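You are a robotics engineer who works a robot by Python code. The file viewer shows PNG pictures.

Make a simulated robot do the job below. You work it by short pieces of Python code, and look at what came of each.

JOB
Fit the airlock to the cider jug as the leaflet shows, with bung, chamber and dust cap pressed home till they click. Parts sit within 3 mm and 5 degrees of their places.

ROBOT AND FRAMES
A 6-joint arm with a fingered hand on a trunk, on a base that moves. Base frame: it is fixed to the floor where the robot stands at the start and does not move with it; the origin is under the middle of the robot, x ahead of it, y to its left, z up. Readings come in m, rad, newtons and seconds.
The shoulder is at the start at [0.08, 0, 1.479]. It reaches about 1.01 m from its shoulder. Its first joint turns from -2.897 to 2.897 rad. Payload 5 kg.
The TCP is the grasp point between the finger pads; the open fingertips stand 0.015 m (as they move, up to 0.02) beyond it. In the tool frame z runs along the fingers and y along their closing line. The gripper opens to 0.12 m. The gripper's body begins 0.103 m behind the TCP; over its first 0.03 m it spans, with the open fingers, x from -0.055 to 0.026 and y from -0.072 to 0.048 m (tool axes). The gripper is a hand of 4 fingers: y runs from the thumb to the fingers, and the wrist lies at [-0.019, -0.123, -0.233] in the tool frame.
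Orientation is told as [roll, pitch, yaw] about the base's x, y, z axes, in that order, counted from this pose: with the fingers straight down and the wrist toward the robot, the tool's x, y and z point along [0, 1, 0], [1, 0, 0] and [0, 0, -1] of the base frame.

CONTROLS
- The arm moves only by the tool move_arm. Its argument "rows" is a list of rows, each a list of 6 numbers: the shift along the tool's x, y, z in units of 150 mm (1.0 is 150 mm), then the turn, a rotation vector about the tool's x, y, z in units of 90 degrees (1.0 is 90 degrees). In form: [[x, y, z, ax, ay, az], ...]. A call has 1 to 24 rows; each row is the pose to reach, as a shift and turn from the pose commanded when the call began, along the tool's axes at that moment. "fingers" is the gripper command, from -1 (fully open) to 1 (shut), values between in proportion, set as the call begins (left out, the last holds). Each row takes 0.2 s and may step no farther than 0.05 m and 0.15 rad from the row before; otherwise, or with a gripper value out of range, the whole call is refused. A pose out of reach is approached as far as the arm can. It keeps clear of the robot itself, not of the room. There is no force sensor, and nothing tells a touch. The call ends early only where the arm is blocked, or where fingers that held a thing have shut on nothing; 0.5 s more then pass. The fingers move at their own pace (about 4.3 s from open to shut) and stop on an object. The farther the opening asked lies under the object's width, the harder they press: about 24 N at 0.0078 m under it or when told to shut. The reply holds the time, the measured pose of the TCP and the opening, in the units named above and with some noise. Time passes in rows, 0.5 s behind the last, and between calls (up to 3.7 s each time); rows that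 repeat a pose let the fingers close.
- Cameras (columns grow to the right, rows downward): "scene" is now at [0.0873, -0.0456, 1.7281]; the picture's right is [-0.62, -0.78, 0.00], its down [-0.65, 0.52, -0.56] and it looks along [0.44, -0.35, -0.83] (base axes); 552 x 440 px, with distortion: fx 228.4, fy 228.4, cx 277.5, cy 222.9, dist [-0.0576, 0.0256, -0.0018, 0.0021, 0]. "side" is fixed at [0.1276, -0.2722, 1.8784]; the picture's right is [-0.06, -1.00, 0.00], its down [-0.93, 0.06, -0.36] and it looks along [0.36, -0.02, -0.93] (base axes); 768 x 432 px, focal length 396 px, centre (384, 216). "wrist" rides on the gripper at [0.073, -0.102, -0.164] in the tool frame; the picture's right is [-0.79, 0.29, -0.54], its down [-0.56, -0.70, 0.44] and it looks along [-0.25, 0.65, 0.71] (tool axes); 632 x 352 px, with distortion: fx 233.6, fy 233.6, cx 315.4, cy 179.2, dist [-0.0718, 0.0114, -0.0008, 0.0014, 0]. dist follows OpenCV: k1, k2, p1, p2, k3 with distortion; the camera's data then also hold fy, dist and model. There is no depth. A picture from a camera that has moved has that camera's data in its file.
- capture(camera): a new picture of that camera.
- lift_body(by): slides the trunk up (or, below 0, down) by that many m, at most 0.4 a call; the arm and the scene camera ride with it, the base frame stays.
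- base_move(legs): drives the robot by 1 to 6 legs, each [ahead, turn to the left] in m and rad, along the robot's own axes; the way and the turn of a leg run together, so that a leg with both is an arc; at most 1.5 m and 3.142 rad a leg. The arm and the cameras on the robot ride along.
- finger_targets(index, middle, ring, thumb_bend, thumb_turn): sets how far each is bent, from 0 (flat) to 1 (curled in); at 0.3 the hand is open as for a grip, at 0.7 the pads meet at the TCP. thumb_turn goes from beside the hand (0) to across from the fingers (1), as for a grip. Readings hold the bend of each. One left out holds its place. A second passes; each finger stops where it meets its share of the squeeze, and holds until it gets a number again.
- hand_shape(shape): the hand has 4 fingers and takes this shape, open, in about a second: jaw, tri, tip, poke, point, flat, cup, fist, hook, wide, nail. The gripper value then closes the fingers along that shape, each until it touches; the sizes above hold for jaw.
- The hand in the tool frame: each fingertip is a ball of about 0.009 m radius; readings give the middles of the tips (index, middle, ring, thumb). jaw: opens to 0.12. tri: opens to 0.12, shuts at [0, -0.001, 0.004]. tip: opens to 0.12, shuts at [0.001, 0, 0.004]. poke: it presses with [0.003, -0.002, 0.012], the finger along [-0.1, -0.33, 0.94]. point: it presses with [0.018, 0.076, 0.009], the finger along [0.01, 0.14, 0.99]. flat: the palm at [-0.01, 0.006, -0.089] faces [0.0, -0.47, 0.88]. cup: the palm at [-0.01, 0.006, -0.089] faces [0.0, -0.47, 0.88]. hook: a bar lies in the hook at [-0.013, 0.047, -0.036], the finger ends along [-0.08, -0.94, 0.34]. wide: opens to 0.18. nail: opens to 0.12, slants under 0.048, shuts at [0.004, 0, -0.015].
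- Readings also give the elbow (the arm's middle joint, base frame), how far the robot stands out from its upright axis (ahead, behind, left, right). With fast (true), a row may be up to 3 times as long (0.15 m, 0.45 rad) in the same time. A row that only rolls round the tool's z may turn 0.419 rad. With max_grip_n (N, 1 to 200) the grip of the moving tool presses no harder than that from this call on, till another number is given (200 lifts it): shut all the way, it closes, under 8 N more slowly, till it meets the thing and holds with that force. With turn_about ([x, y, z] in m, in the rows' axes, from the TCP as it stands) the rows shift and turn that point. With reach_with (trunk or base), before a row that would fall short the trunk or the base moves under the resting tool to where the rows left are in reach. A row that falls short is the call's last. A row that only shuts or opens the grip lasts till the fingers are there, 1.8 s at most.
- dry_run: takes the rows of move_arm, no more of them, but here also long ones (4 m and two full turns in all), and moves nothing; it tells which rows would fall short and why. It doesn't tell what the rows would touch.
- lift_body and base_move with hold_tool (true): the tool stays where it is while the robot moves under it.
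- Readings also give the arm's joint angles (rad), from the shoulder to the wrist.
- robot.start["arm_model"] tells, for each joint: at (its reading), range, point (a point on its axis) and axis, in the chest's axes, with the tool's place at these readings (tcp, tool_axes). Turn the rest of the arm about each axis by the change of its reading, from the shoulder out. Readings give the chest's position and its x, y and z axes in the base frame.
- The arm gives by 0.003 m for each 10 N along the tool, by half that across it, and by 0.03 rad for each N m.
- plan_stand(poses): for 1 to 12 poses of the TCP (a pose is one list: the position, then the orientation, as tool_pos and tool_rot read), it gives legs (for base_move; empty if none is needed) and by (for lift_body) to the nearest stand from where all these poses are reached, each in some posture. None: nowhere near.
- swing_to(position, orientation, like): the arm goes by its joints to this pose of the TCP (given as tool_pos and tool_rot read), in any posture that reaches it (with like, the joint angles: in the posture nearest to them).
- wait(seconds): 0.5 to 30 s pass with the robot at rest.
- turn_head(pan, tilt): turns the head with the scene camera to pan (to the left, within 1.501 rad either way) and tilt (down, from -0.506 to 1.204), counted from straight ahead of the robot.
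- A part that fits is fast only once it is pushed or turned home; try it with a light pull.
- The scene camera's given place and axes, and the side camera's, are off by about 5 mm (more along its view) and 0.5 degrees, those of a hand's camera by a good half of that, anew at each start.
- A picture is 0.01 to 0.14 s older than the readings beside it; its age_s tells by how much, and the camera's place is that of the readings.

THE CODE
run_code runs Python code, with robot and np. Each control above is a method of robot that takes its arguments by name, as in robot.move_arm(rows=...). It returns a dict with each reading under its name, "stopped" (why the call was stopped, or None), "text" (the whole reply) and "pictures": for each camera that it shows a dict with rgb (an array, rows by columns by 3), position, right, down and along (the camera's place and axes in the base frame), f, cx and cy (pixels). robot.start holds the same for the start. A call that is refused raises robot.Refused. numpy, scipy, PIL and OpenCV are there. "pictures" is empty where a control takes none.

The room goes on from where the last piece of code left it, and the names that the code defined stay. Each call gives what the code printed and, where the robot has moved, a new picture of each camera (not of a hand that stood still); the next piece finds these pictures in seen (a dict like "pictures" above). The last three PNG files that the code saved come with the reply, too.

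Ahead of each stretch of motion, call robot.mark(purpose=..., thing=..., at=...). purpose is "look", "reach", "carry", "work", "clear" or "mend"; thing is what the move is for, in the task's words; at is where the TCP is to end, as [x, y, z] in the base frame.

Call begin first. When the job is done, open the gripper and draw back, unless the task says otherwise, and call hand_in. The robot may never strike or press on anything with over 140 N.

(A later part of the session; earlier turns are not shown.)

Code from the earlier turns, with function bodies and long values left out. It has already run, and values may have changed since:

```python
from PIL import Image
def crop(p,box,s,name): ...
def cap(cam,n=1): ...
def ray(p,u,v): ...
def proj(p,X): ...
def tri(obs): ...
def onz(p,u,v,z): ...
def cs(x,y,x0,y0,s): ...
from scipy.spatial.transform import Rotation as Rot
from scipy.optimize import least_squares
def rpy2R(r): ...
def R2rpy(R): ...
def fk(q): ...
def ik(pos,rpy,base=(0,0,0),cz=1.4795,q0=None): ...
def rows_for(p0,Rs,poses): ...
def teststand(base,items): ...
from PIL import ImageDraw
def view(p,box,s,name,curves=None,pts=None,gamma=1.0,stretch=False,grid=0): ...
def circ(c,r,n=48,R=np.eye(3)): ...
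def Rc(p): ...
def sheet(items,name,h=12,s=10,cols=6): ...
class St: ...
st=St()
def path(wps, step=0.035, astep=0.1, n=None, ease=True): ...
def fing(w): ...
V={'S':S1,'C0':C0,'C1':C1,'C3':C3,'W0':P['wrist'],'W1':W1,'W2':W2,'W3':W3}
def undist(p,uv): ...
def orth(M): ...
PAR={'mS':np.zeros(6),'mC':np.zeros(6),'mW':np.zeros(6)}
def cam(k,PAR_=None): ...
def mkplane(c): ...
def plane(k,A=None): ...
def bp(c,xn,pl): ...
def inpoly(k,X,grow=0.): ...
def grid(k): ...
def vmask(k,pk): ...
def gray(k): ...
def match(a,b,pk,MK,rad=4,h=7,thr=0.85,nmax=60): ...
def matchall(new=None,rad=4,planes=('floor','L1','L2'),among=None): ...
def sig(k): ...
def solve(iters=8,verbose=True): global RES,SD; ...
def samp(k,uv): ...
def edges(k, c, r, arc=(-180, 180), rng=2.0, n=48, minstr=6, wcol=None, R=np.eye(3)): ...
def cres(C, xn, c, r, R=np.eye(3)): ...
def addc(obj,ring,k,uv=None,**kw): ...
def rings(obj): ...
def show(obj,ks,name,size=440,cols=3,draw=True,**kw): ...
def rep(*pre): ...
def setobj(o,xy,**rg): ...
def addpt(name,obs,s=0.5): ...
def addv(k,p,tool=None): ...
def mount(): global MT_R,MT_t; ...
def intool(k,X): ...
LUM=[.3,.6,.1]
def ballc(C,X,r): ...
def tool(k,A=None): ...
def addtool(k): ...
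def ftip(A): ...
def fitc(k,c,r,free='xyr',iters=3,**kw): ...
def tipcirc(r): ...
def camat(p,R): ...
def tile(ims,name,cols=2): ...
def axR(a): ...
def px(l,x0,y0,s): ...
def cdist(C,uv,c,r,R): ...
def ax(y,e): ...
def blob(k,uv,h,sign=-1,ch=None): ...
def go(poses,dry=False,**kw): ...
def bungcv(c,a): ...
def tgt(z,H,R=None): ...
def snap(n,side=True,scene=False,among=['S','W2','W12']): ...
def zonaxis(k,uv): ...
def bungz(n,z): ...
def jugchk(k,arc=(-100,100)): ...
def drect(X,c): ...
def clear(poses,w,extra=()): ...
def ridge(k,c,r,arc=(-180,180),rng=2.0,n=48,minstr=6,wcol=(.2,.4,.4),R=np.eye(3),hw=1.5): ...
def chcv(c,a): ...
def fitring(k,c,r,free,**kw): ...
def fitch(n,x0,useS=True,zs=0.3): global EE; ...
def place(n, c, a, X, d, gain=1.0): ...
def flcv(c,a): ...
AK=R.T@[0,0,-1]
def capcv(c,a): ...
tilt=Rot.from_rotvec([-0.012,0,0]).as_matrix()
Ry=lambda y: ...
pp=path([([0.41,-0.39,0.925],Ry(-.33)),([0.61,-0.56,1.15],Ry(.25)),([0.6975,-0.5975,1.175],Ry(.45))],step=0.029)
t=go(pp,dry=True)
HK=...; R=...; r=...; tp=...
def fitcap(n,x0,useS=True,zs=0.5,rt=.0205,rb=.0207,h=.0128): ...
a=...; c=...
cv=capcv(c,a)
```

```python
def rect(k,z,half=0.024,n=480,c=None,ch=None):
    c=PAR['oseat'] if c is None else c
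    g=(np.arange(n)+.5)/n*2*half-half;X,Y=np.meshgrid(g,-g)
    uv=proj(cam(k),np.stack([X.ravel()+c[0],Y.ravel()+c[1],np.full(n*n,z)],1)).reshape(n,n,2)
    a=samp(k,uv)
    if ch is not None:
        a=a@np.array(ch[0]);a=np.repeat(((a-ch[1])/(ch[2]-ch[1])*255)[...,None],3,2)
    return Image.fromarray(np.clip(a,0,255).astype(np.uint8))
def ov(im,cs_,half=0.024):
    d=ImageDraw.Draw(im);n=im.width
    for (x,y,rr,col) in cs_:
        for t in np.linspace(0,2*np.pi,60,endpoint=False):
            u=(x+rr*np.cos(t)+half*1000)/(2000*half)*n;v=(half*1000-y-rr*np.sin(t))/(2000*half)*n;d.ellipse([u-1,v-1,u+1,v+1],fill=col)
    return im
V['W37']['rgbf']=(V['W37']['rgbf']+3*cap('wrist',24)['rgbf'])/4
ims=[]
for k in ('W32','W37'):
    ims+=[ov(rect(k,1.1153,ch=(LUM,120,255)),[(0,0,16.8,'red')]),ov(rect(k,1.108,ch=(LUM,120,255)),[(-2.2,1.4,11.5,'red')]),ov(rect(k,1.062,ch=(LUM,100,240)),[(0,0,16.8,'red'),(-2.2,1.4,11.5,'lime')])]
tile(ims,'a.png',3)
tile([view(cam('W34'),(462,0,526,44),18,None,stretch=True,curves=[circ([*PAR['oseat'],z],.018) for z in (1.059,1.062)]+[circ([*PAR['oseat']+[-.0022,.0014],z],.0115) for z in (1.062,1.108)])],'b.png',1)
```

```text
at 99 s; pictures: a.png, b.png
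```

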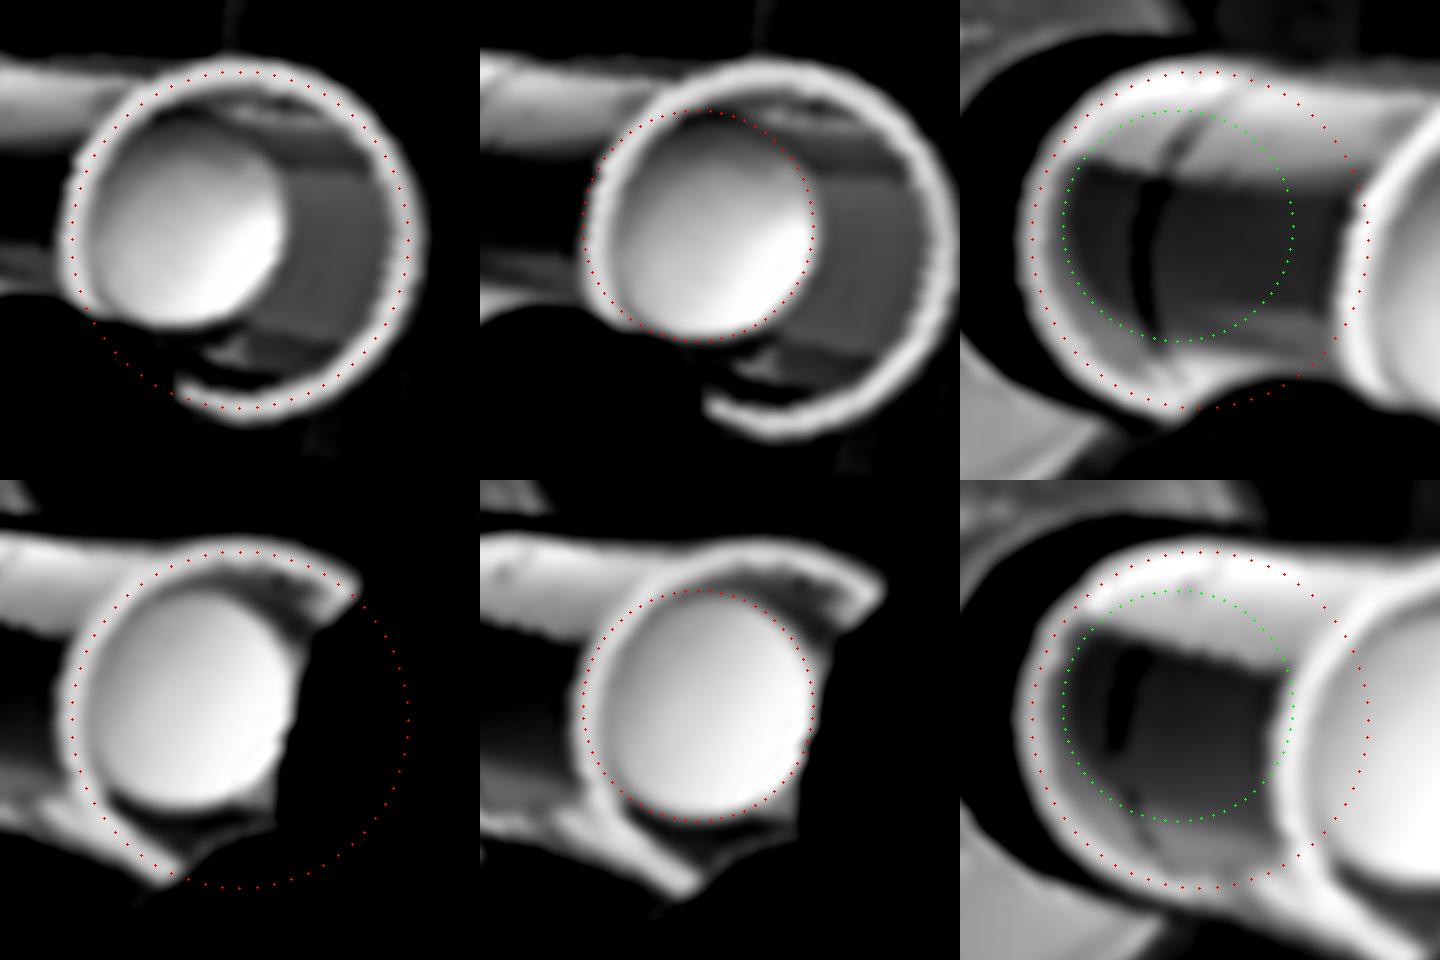

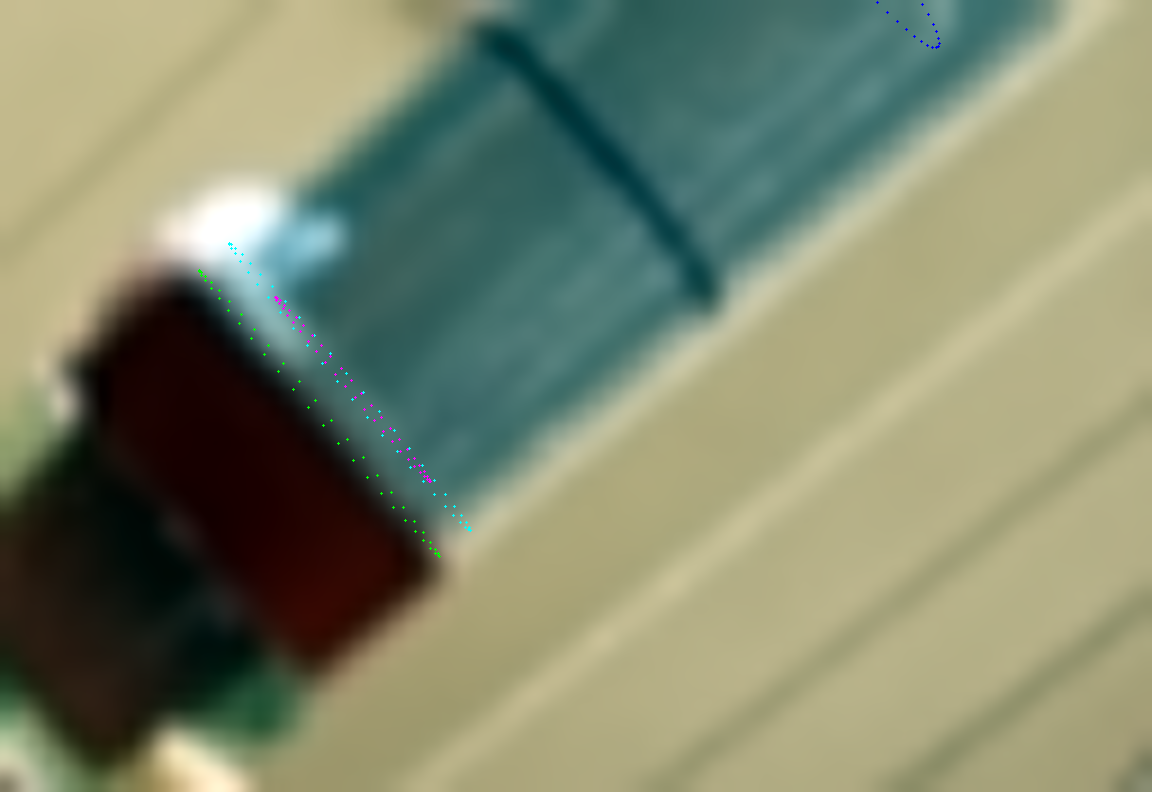

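```python
h=np.array([0.80,-0.622,1.155])
uv=proj(camat(h,st.R),circ([*PAR['oseat'],1.115],.02));print(uv.min(0),uv.max(0),camat(h,st.R)['position'])
pp=path([(h,st.R)],step=0.025);t=go(pp,dry=True);print(len(pp),clear(pp,.036),t)
if t.startswith('every') and uv[:,1].max()<348:
    robot.mark(purpose="look",thing="white float's centring in the chamber",at=[float(x) for x in h])
    r=go(pp);print(tipcirc(r))
    tp,R=snap(38,scene=True,among=['S','W2','W12','W21','W30','W37'])
    V['W38']['rgbf']=(V['W38']['rgbf']+2*cap('wrist',16)['rgbf'])/3
    tile([ov(rect('W38',1.1153,n=640),[(0,0,16.8,'red')]),ov(rect('W38',1.1083,n=640),[(-2.2,1.4,11.5,'blue')])],'a.png')
```

```text
[147.04243734 262.36199832] [207.76582902 321.28505747] [ 0.67291989 -0.60000515  1.32048955]
6 (np.float64(0.084), 0) every row is in reach
fingertips at the last pose, as now bent (base frame): [[0.816, -0.6, 1.151], [0.828, -0.621, 1.151], [0.808, -0.654, 1.231], [0.773, -0.635, 1.151]]
stopped None | cmd [ 0.8   -0.622  1.155] [ 0.    -0.012  0.45 ] | meas [0.8002, -0.6227, 1.156] [0.006, -0.012, 0.453] | d mm [ 0.2 -0.7  1. ] | w 0.0338 t 100.8
  tips [[0.0119, 0.0228, 0.0044], [-0.0114, 0.0248, 0.0047], [-0.0338, -0.0062, -0.0754], [0.0004, -0.0314, 0.0038]] q [0.108, 0.951, 0.0, 1.068, 0.401, -1.489, -0.604] chest [-0.0418, -0.53, 1.4781]
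[-2.  -2.6 28.9]
tool-cmd mm [0.23 0.4  0.27] rot [4.6 3.2 1.3] sd [0.2 0.2 0.2 0.4 0.4 0.4]
at 101 s; pictures: scene, wrist, side, a.png
```

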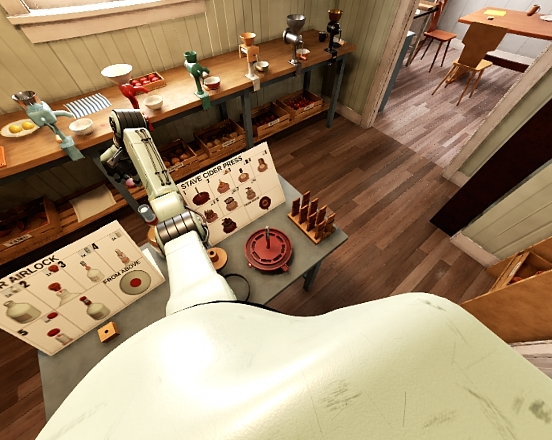

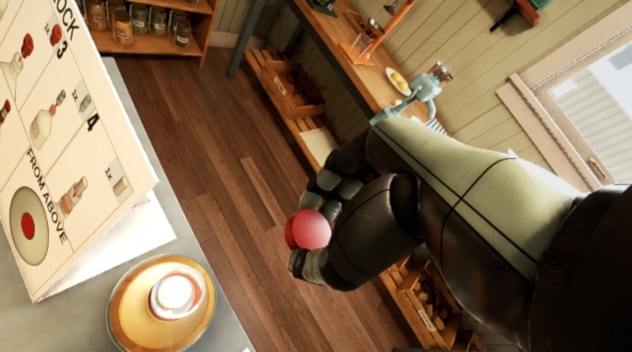

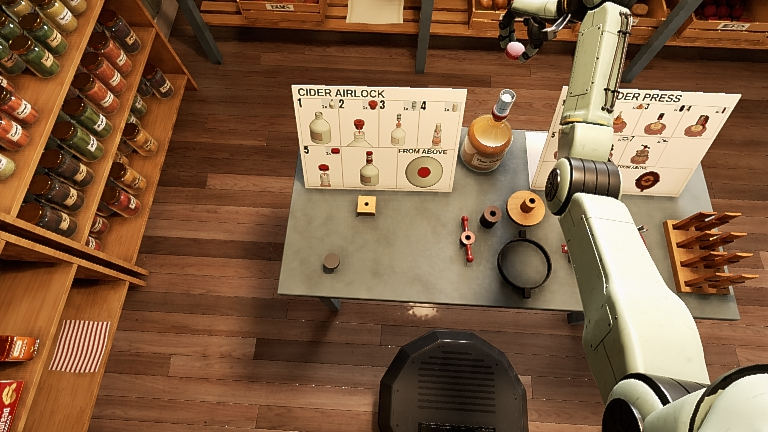

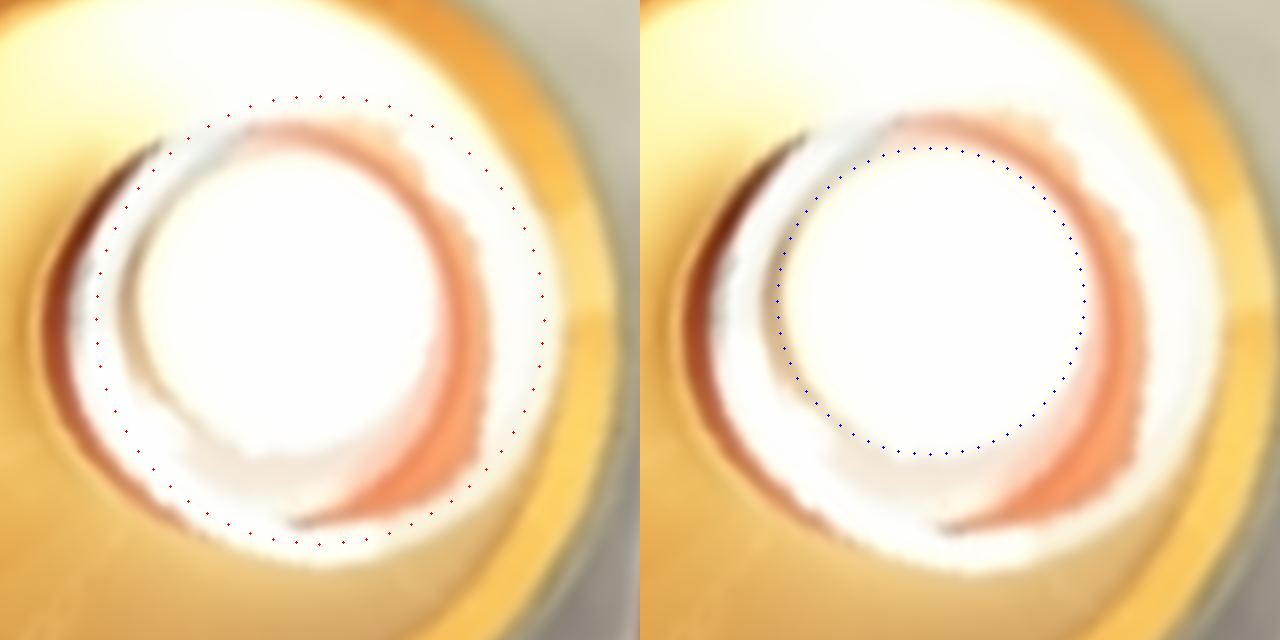

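```python
def radial(k,z,c,rs,ts):
    X=np.stack([c[0]+np.outer(np.cos(ts),rs),c[1]+np.outer(np.sin(ts),rs),np.full((len(ts),len(rs)),z)],-1)
    return samp(k,proj(cam(k),X.reshape(-1,3)).reshape(len(ts),len(rs),2))@np.array(LUM)
def cfit(Pn):
    s=least_squares(lambda x:np.linalg.norm(Pn-x[:2],axis=1)-x[2],[0,0,12],loss='soft_l1',f_scale=.15);return s.x.round(2),np.median(np.abs(s.fun)).round(2),len(Pn)
ts=np.radians(np.arange(0,360,10));c0=np.array([-1.8,1.3]);rs=np.arange(9,14.01,.05)
pr=radial('W38',1.1083,PAR['oseat']+c0/1000,rs/1000,ts)
for frac in (.15,.3,.5):
    Pn=[]
    for t_,p_ in zip(ts,pr):
        hi=p_[:15].mean();lo=p_[(rs>12)&(rs<13.1)].min()
        if hi-lo>12: Pn.append(c0+rs[np.argmax(p_<hi-frac*(hi-lo))]*np.array([np.cos(t_),np.sin(t_)]))
    print('float',frac,cfit(np.array(Pn)))
print('rim outer',(fitc('W38',[*PAR['oseat'],1.1153],.0183,free='xyr',arc=(80,200),wcol=[.1,.4,.5],rng=1.2)),PAR['oseat'])
print('cider',jugchk('W38',arc=[(-180,0),(120,180)]),PAR['ojug'])
print('bung',fitc('W38',[*PAR['oseat'],1.046],.0203,free='xy',arc=(-35,45),wcol=[-.3,-.6,-.1],rng=1.2))
tile([ov(rect('W38',1.1153,n=640,ch=([.2,.3,.5],215,256)),[(0,0,15.7,'red'),(0,0,18,'red')]),ov(rect('W38',1.1083,n=640,ch=([.2,.3,.5],215,256)),[(-1.8,1.3,11.5,'blue')])],'a.png')
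for n,u_,zs in [(38,False,.01),(38,True,.5)]: xk,c,a=fitcap(n,[0,-.0012,.0024,0,-.011],u_,zs)
tile([view(cam(k),(280,200,340,260),10,None,gamma=.8) for k in ('W37','W38')],'b.png')
```

```text
float 0.15 (array([-1.6 ,  1.45, 11.21]), np.float64(0.09), 36)
float 0.3 (array([-1.56,  1.45, 11.44]), np.float64(0.08), 36)
float 0.5 (array([-1.51,  1.47, 11.69]), np.float64(0.09), 36)
rim outer (array([ 0.69703032, -0.59777506,  1.1153    ]), np.float64(0.018146575695552333), 16, np.float64(0.09369165944667276)) [ 0.696976   -0.59756424]
cider [-0.32 -1.28] [ 0.69695146 -0.59758008]
bung (array([ 0.69730598, -0.59775481,  1.046     ]), np.float64(0.0203), 11, np.float64(0.11462612169350411))
38 in tool [-1.  -1.7  2.4 32.7 20. ] n [22, 13, 15] res 0.28 top [ 0.7992 -0.6232  1.1528] axis [ 0.0113  0.0479 -0.9988] mouth [ 0.7993 -0.6226  1.1401]
38 in tool [-0.5 -2.2  1.4 19.6  1.1] n [22, 13, 15, 40, 14] res 0.25 top [ 0.7985 -0.623   1.1539] axis [ 0.0001  0.0279 -0.9996] mouth [ 0.7985 -0.6226  1.1411]
at 101 s; pictures: a.png, b.png
```

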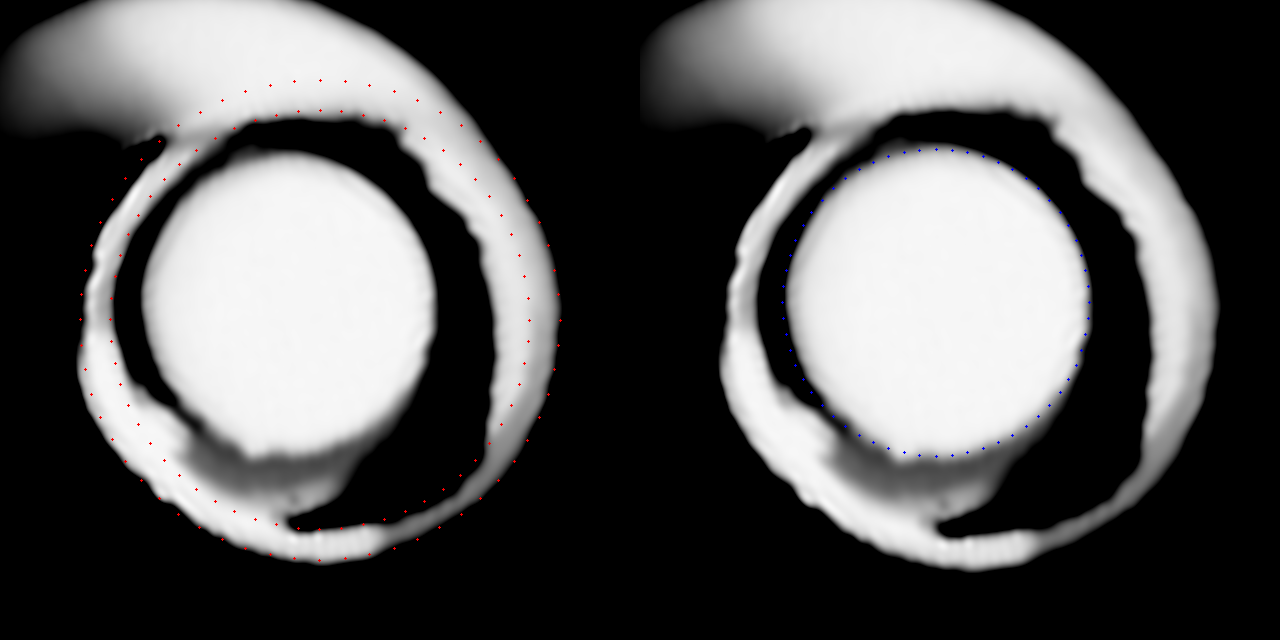

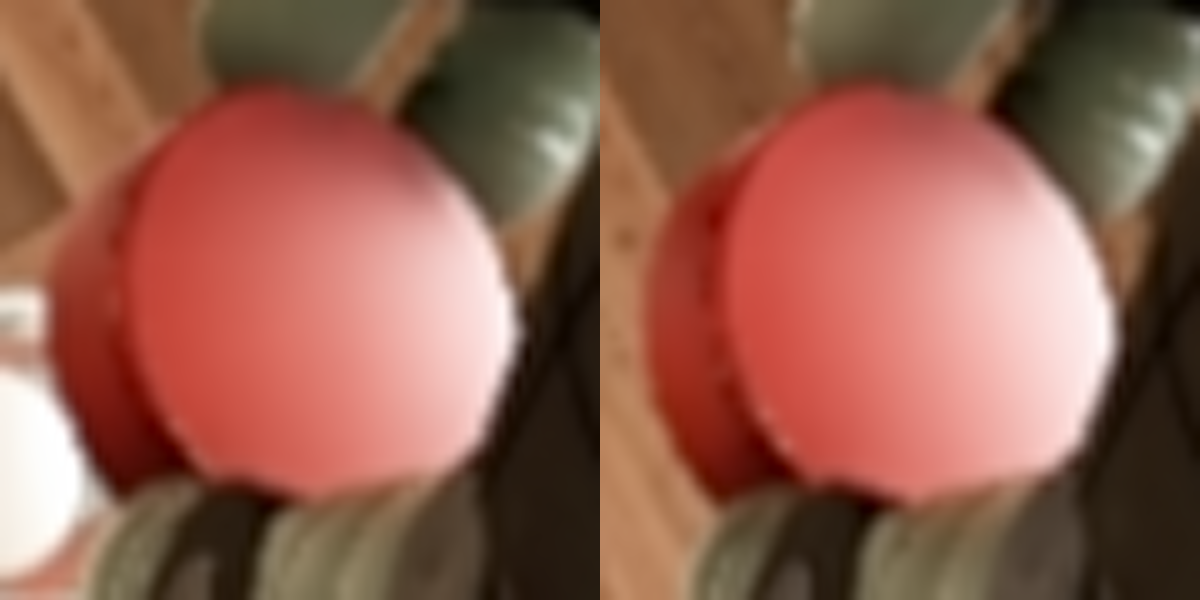

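```python
tp,R=tool('W38');c=tp+R@[-.0009,-.0018,.002];a=R@np.array([.017,.006,1]);a/=np.linalg.norm(a)
p,Rn=place(38,c,a,[*PAR['oseat'],1.1153+.004],.0128,gain=0.8);print(p,R2rpy(Rn))
pp=path([(p+[0.02,-0.005,.018],Rn),(p+[0,0,.008],Rn),(p,Rn)],step=0.016);print(len(pp),[q.round(4) for q,_ in pp[-4:]],clear(pp,.036))
robot.mark(purpose="carry",thing="dust cap onto the chamber",at=[0.698,-0.596,1.12])
r=go(pp)
tp,R=snap(39,scene=True,among=['S','W13','W21','W22','W32'])
for n,u_,zs in [(39,False,.01),(39,True,.5)]: xk,c,a=fitcap(n,[-.0009,-.0018,.002,0,0],u_,zs)
print(PAR['oseat'],(tp+R@[-.00065,-.00165,.0148]).round(4))
cv=capcv(c,a)+[circ([*PAR['oseat'],1.1153],.018)]
tile([view(cam('W39'),(265,195,345,275),8,None,gamma=.8,curves=cv),view(cam('S39'),(488,76,528,116),16,None,gamma=.8,curves=cv)],'a.png')
```

```text
[ 0.69795479 -0.5964232   1.13382504] [-0.01800469  0.0016966   0.45009276]
9 [array([ 0.721 , -0.6022,  1.1521]), array([ 0.7061, -0.5985,  1.1488]), array([ 0.698 , -0.5964,  1.1421]), array([ 0.698 , -0.5964,  1.1338])] (np.float64(0.057), 8)
stopped None | cmd [ 0.698  -0.5964  1.1338] [-0.018  0.002  0.45 ] | meas [0.6972, -0.5967, 1.1344] [-0.02, 0.001, 0.45] | d mm [-0.8 -0.3  0.6] | w 0.0338 t 103.0
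  tips [[0.0119, 0.0228, 0.0044], [-0.0114, 0.0248, 0.0047], [-0.0338, -0.0062, -0.0754], [0.0004, -0.0314, 0.0038]] q [0.093, 0.667, 0.0, 1.588, 0.372, -1.7, -0.518] chest [-0.0417, -0.53, 1.4781]
tool-cmd mm [-0.02  0.36  0.36] rot [-0.4 -3.5 -3. ] sd [0.2 0.2 0.2 0.5 0.5 0.4]
39 in tool [-1.2 -2.1  2.  34.4 18.2] n [22, 13, 15] res 0.2 top [ 0.6966 -0.598   1.1322] axis [ 0.0113  0.0215 -0.9997] mouth [ 0.6967 -0.5978  1.1194]
39 in tool [-1.  -2.   1.9 28.1 11.4] n [22, 13, 15, 39, 14] res 0.18 top [ 0.6966 -0.5979  1.1323] axis [ 0.0079  0.0129 -0.9999] mouth [ 0.6967 -0.5977  1.1195]
[ 0.69696091 -0.5975793 ] [ 0.6969 -0.5976  1.1194]
at 103 s; pictures: scene, wrist, side, a.png
```

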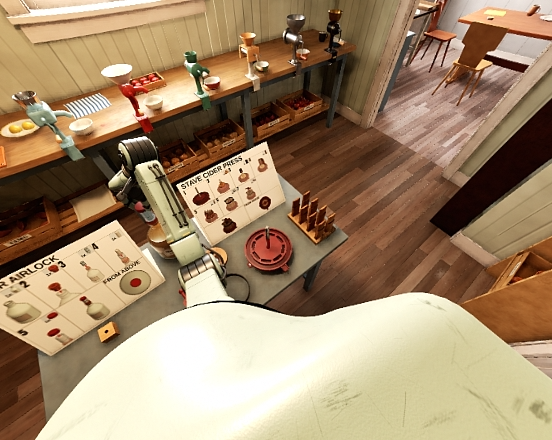

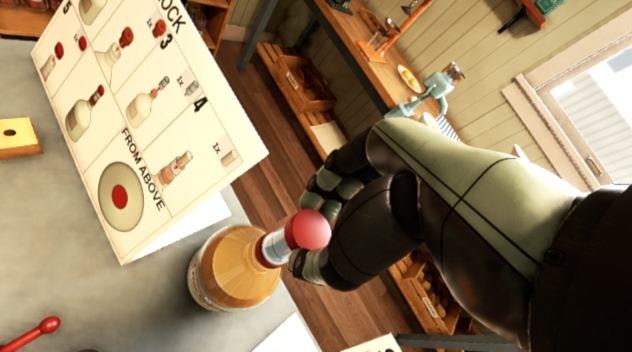

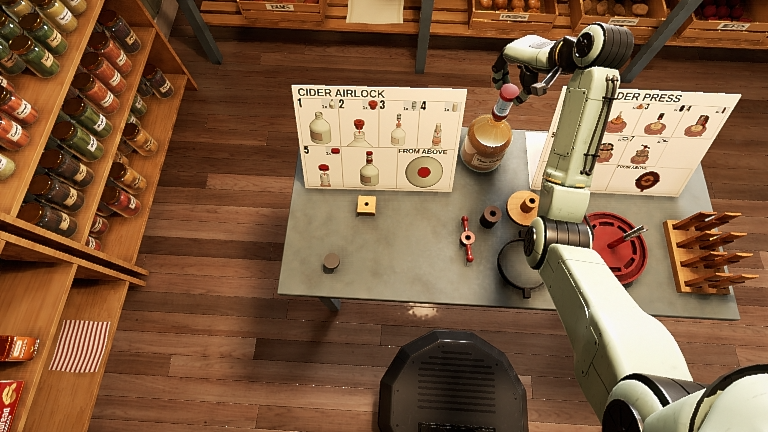

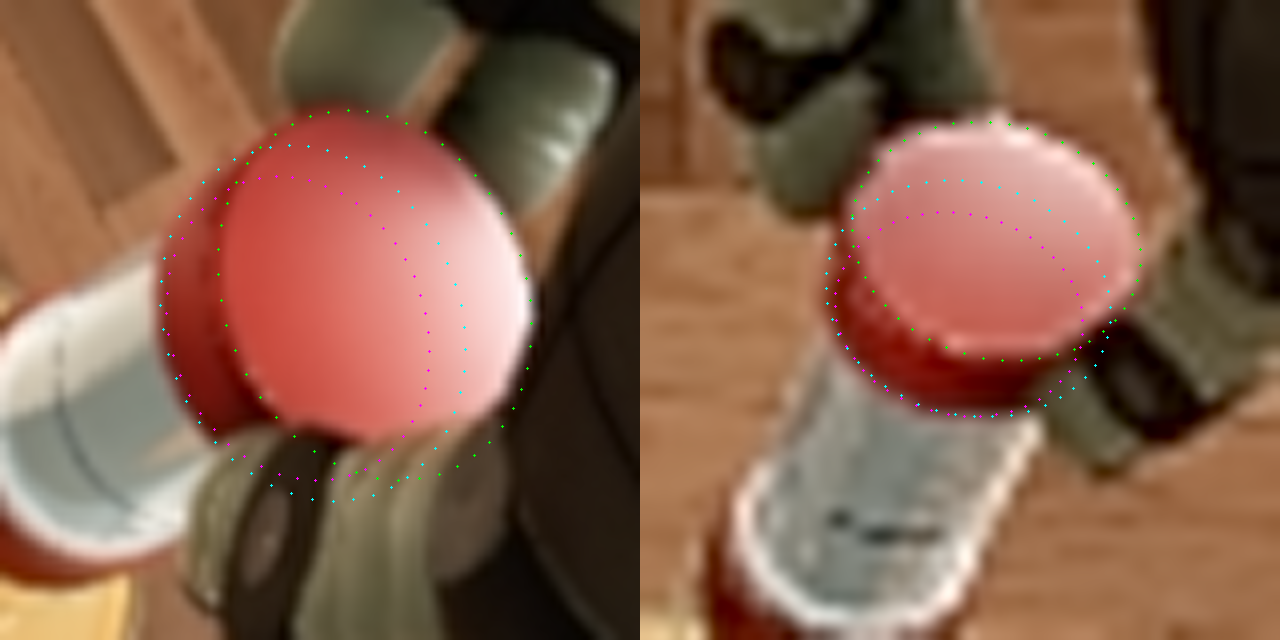

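```python
r=go(path([(st.p+[0.0002,0.0001,-0.010],st.R)],n=5))
tp,R=snap(40,among=['S','W13','W22','W32','W39'])
for n,u_,zs in [(40,False,.01),(40,True,.5)]: xk,c,a=fitcap(n,[-.0009,-.0018,.002,0,0],u_,zs)
cv=capcv(c,a)+[circ([*PAR['oseat'],1.1153],.018)]
tile([view(cam('W40'),(265,195,345,275),8,None,gamma=.8,curves=cv),view(cam('S40'),(488,78,528,118),16,None,gamma=.8,curves=cv)],'b.png')
```

```text
stopped None | cmd [ 0.6982 -0.5963  1.1238] [-0.018  0.002  0.45 ] | meas [0.6988, -0.5962, 1.1247] [-0.02, 0.001, 0.45] | d mm [0.6 0.1 0.9] | w 0.0338 t 104.4
  tips [[0.0119, 0.0228, 0.0044], [-0.0114, 0.0248, 0.0047], [-0.0338, -0.0062, -0.0754], [0.0004, -0.0314, 0.0038]] q [0.093, 0.654, 0.0, 1.578, 0.37, -1.679, -0.525] chest [-0.0419, -0.53, 1.4781]
tool-cmd mm [0.16 0.66 0.08] rot [-0.2 -3.1 -2.6] sd [0.2 0.2 0.2 0.5 0.5 0.4]
40 in tool [-1.3 -2.1  2.  21.8 22.1] n [22, 13, 15] res 0.16 top [ 0.697  -0.5978  1.1219] axis [ 0.0198  0.012  -0.9997] mouth [ 0.6973 -0.5976  1.1091]
40 in tool [-1.2 -2.   2.  14.1 18.6] n [22, 13, 15, 40, 14] res 0.17 top [ 0.6971 -0.5976  1.1219] axis [ 0.0201  0.0036 -0.9998] mouth [ 0.6973 -0.5975  1.1091]
at 104 s; pictures: scene, wrist, side, b.png
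```

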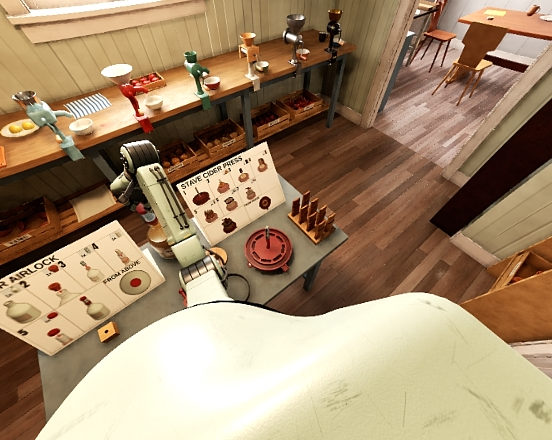

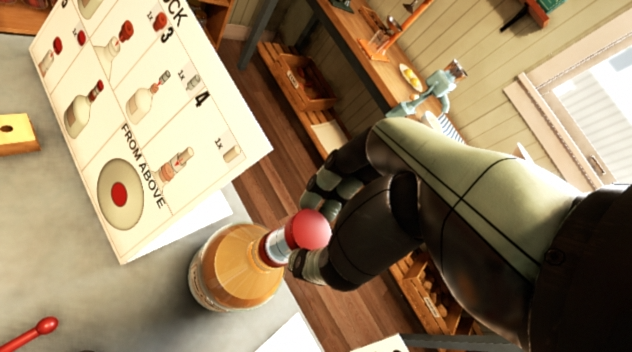

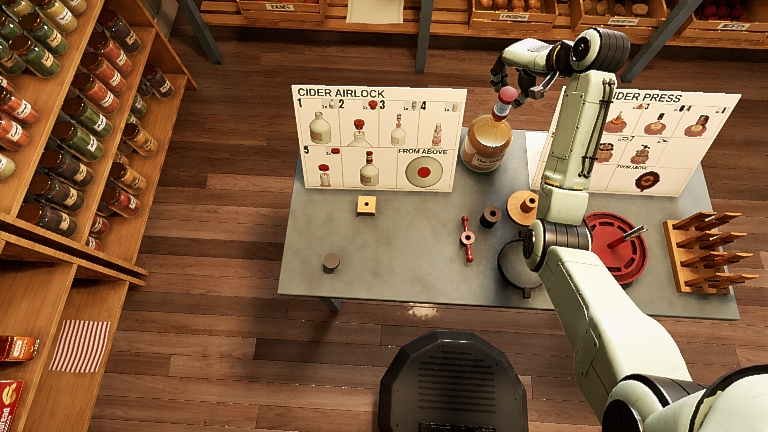

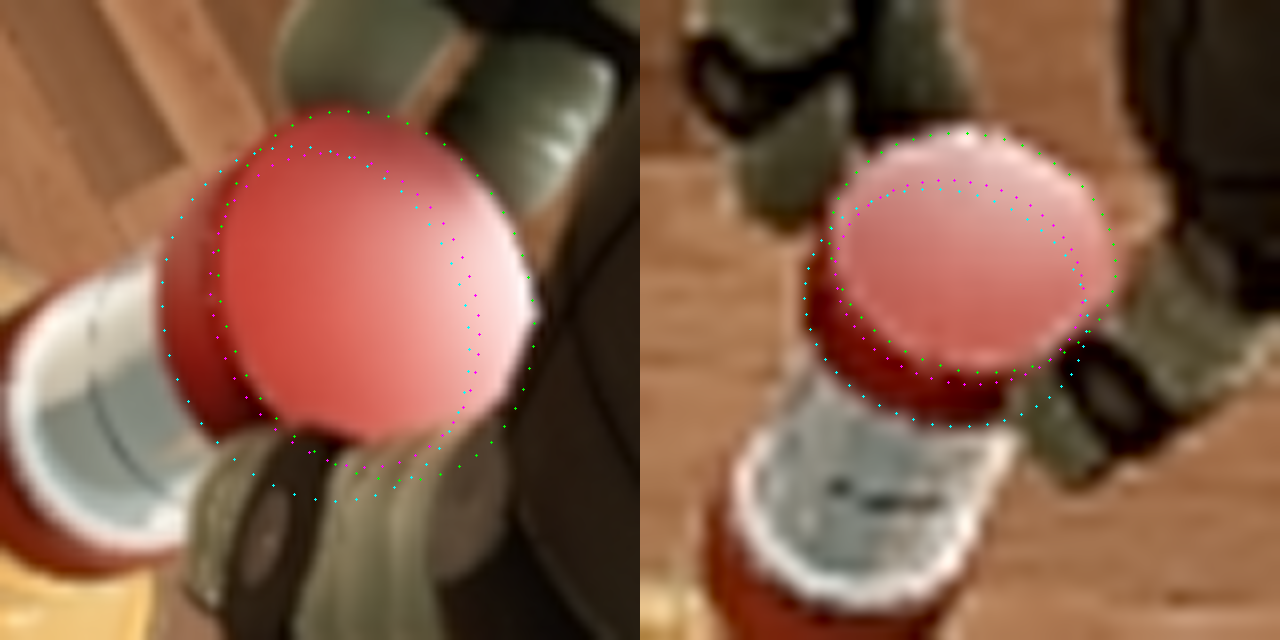

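```python
robot.mark(purpose="work",thing="press the dust cap home",at=[0.698,-0.596,1.119])
r=go(path([([0.6981,-0.5964,1.1128],st.R)],n=6),fingers=1,max_grip_n=13)
tp,R=snap(41,scene=True,among=['S','W13','W22','W32','W40'])
for n,u_,zs in [(41,True,2)]: xk,c,a=fitcap(n,[-.0009,-.0018,.001,0,0],u_,zs)
print(zonaxis('W41',proj(cam('W41'),c)[0]),zonaxis('S41',proj(cam('S41'),c)[0]))
cv=capcv(np.array([*PAR['oseat'],1.118]),np.array([0,0,-1.]))
tile([view(cam('W41'),(265,195,345,275),8,None,gamma=.8,curves=cv),view(cam('S41'),(488,78,528,118),16,None,gamma=.8,curves=cv)],'a.png')
```

```text
stopped None | cmd [ 0.6981 -0.5964  1.1128] [-0.018  0.002  0.45 ] | meas [0.6985, -0.5976, 1.1185] [-0.023, -0.007, 0.446] | d mm [ 0.4 -1.2  5.7] | w 0.0329 t 105.9
  tips [[0.0117, 0.0229, 0.0048], [-0.0107, 0.0245, 0.0041], [-0.0332, -0.0049, -0.0781], [-0.0017, -0.0298, 0.0035]] q [0.093, 0.644, 0.0, 1.573, 0.37, -1.66, -0.532] chest [-0.0436, -0.5312, 1.4797]
tool-cmd mm [0.19 0.67 5.52] rot [-0.4 -9.7 -3.2] sd [0.2 0.2 0.2 0.5 0.5 0.4]
41 in tool [-0.5 -2.3 -1.5 14.2 -9.7] n [22, 13, 15, 40, 14] res 0.22 top [ 0.6964 -0.5972  1.1198] axis [ 0.0011 -0.0088 -1.    ] mouth [ 0.6964 -0.5973  1.107 ]
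(np.float64(1.119), 0.3) (np.float64(1.119), 0.1)
at 106 s; pictures: scene, wrist, side, a.png
```

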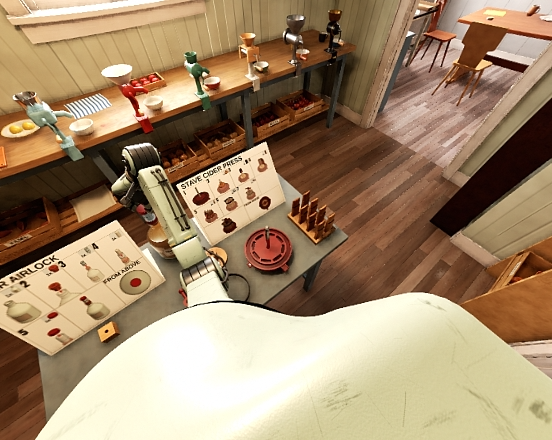

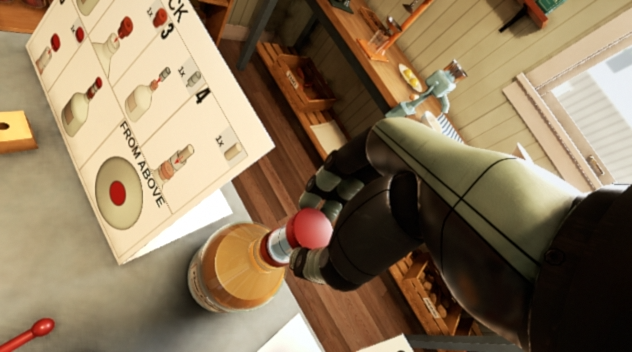

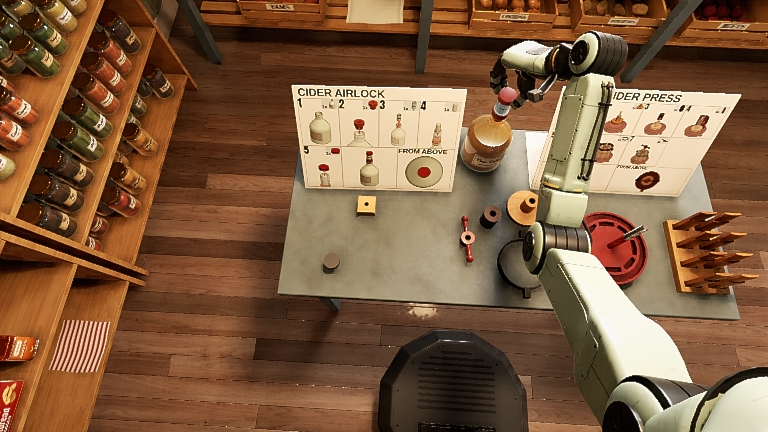

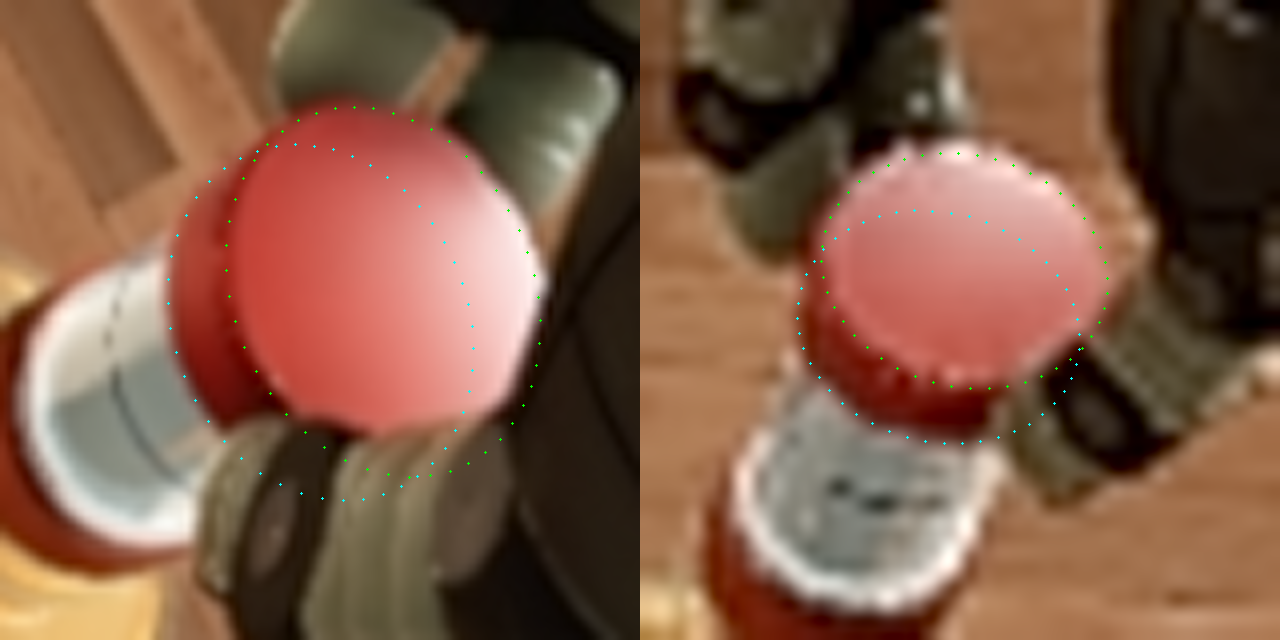

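```python
robot.mark(purpose="work",thing="light pull on the dust cap",at=[0.698,-0.596,1.121])
r=go(path([([0.6981,-0.5964,1.1222],st.R)],n=4),fingers=1,max_grip_n=6)
tp,R=snap(42,scene=True,among=['S','W13','W22','W32','W40'])
for n,u_,zs in [(42,True,2)]: xk,c,a=fitcap(n,[-.0009,-.0018,.001,0,0],u_,zs)
print(zonaxis('W42',proj(cam('W42'),c)[0]),zonaxis('S42',proj(cam('S42'),c)[0]))
print([jugchk(k) for k in ['W39','W41','W42','S39','S41','S42']])
tile([view(cam('W42'),(265,195,345,275),8,None,gamma=.8,curves=cv),view(cam('S42'),(488,78,528,118),16,None,gamma=.8,curves=cv)],'b.png')
```

```text
stopped None | cmd [ 0.6981 -0.5964  1.1222] [-0.018  0.002  0.45 ] | meas [0.698, -0.5962, 1.1217] [-0.021, -0.001, 0.446] | d mm [-0.1  0.2 -0.5] | w 0.033 t 107.1
  tips [[0.0117, 0.0228, 0.0048], [-0.011, 0.0247, 0.0052], [-0.0332, -0.0049, -0.0781], [-0.0006, -0.03, 0.0042]] q [0.093, 0.651, 0.0, 1.578, 0.368, -1.676, -0.527] chest [-0.0425, -0.5308, 1.4786]
tool-cmd mm [ 0.15  0.88 -0.17] rot [-0.9 -3.3 -2.9] sd [0.2 0.2 0.2 0.5 0.5 0.4]
42 in tool [-1.4 -1.9  1.1 17.8  6.2] n [22, 13, 15, 40, 14] res 0.2 top [ 0.6972 -0.5976  1.121 ] axis [ 0.0074  0.0008 -1.    ] mouth [ 0.6973 -0.5976  1.1082]
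(np.float64(1.1213), 0.1) (np.float64(1.1212), 0.1)
[array([ 0.12, -0.03]), array([0.07, 0.07]), array([0.12, 0.14]), array([-0.23, -0.19]), array([-0.24, -0.21]), array([-0.23, -0.2 ])]
at 107 s; pictures: scene, wrist, side, b.png
```

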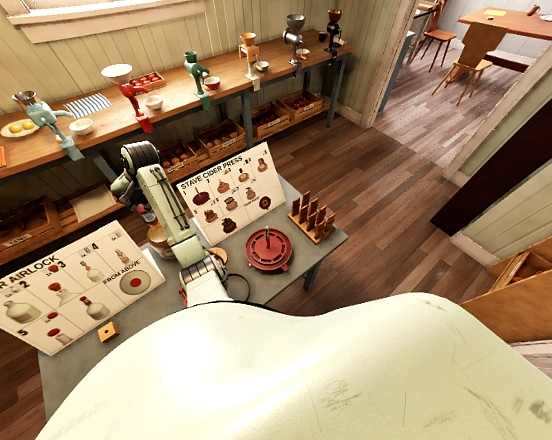

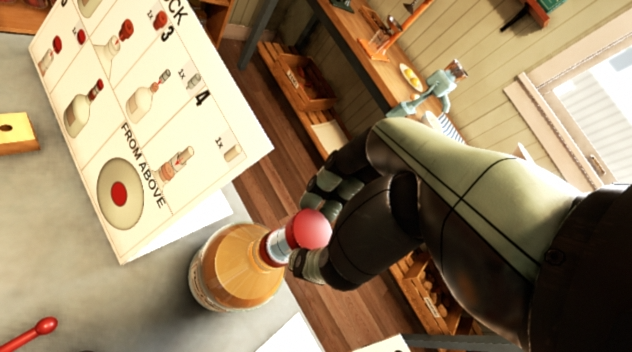

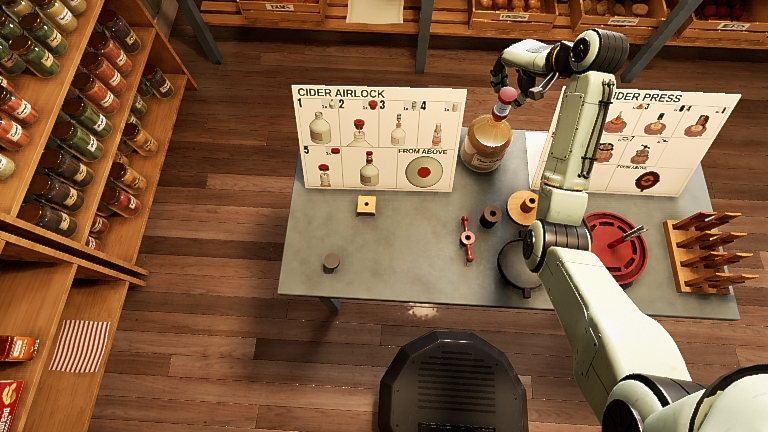

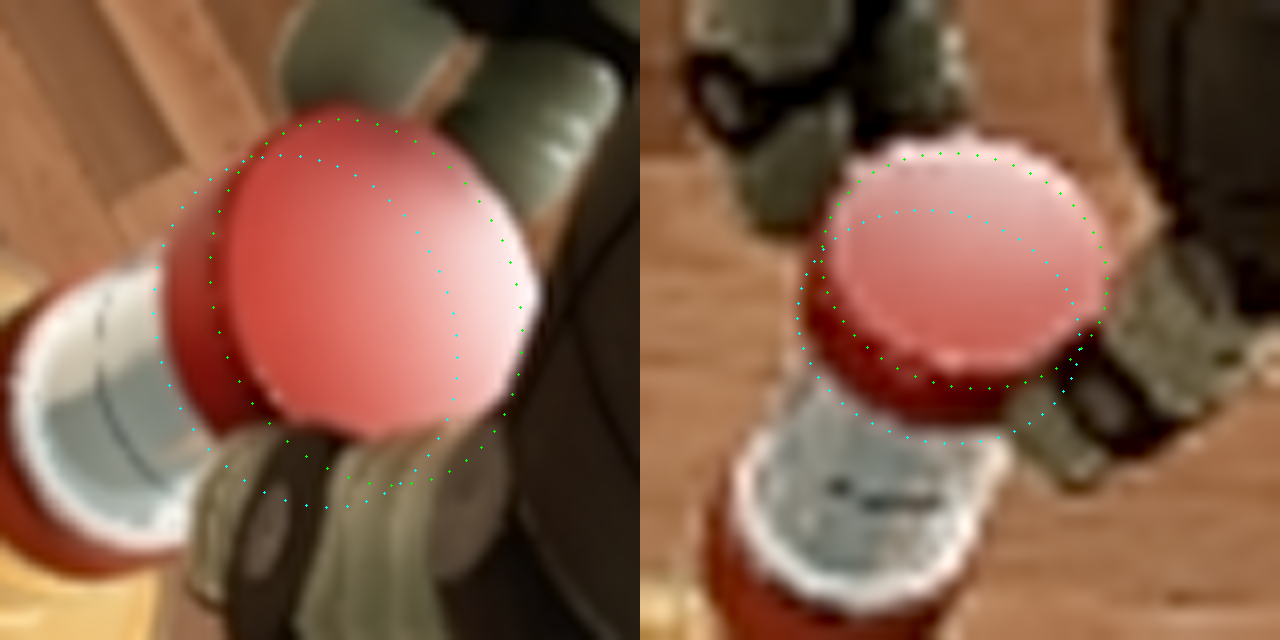

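```python
robot.mark(purpose="work",thing="lift the dust cap clear and press it home again",at=[0.698,-0.596,1.118])
r=go(path([([0.6980,-0.5965,1.137],st.R)],n=4))
tp,R=snap(43,among=['S','W22','W39'])
xk,c,a=fitcap(43,[-.001,-.0019,.001,0,0],True,.5)
e=PAR['oseat']-(c+a*.0128)[:2];print('mouth error mm',e*1000)
if np.linalg.norm(e)<0.0012 and np.abs(a[:2]).max()<0.05:
    r=go(path([([*(st.p[:2]+0.7*e),1.123],st.R)],n=5))
    tp,R=snap(44,among=['S','W22','W40'])
    xk,c,a=fitcap(44,[-.001,-.0019,.001,0,0],True,.5);n=44
else: n=43
tile([view(cam(f'W{n}'),(265,195,345,275),8,None,gamma=.8),view(cam(f'S{n}'),(488,78,528,118),16,None,gamma=.8)],'a.png')
```

```text
stopped None | cmd [ 0.698  -0.5965  1.137 ] [-0.018  0.002  0.45 ] | meas [0.6988, -0.5959, 1.1374] [-0.023, -0.002, 0.448] | d mm [0.8 0.6 0.4] | w 0.0329 t 108.1
  tips [[0.0117, 0.0228, 0.0048], [-0.011, 0.0247, 0.0052], [-0.0332, -0.0049, -0.0781], [-0.0006, -0.03, 0.0042]] q [0.093, 0.672, 0.0, 1.59, 0.37, -1.707, -0.515] chest [-0.0426, -0.5308, 1.4786]
tool-cmd mm [ 0.09  1.33 -0.01] rot [-1.2 -3.6 -2.4] sd [0.2 0.2 0.2 0.5 0.5 0.4]
43 in tool [-1.1 -1.9  0.9 24.3  4.3] n [22, 13, 13, 40, 14] res 0.2 top [ 0.6969 -0.597   1.1361] axis [ 0.0031  0.0056 -1.    ] mouth [ 0.6969 -0.5969  1.1233]
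mouth error mm [ 0.07851772 -0.72745166]
stopped None | cmd [ 0.6981 -0.597   1.123 ] [-0.018  0.002  0.45 ] | meas [0.6976, -0.5974, 1.1223] [-0.021, -0.001, 0.446] | d mm [-0.5 -0.4 -0.7] | w 0.0315 t 109.4
  tips [[0.0119, 0.0229, 0.0049], [-0.0107, 0.0235, 0.0047], [-0.0332, -0.0049, -0.0781], [-0.0008, -0.0301, 0.0042]] q [0.093, 0.653, 0.0, 1.576, 0.37, -1.677, -0.527] chest [-0.0424, -0.5308, 1.4786]
tool-cmd mm [ 0.08  0.68 -0.02] rot [-0.  -1.8 -3.7] sd [0.2 0.2 0.2 0.6 0.5 0.5]
44 in tool [-1.2 -1.8  1.2 16.1  9.6] n [22, 13, 15, 39, 14] res 0.25 top [ 0.697  -0.5982  1.1218] axis [ 0.0098  0.0017 -1.    ] mouth [ 0.6972 -0.5982  1.109 ]
at 109 s; pictures: scene, wrist, side, a.png
```

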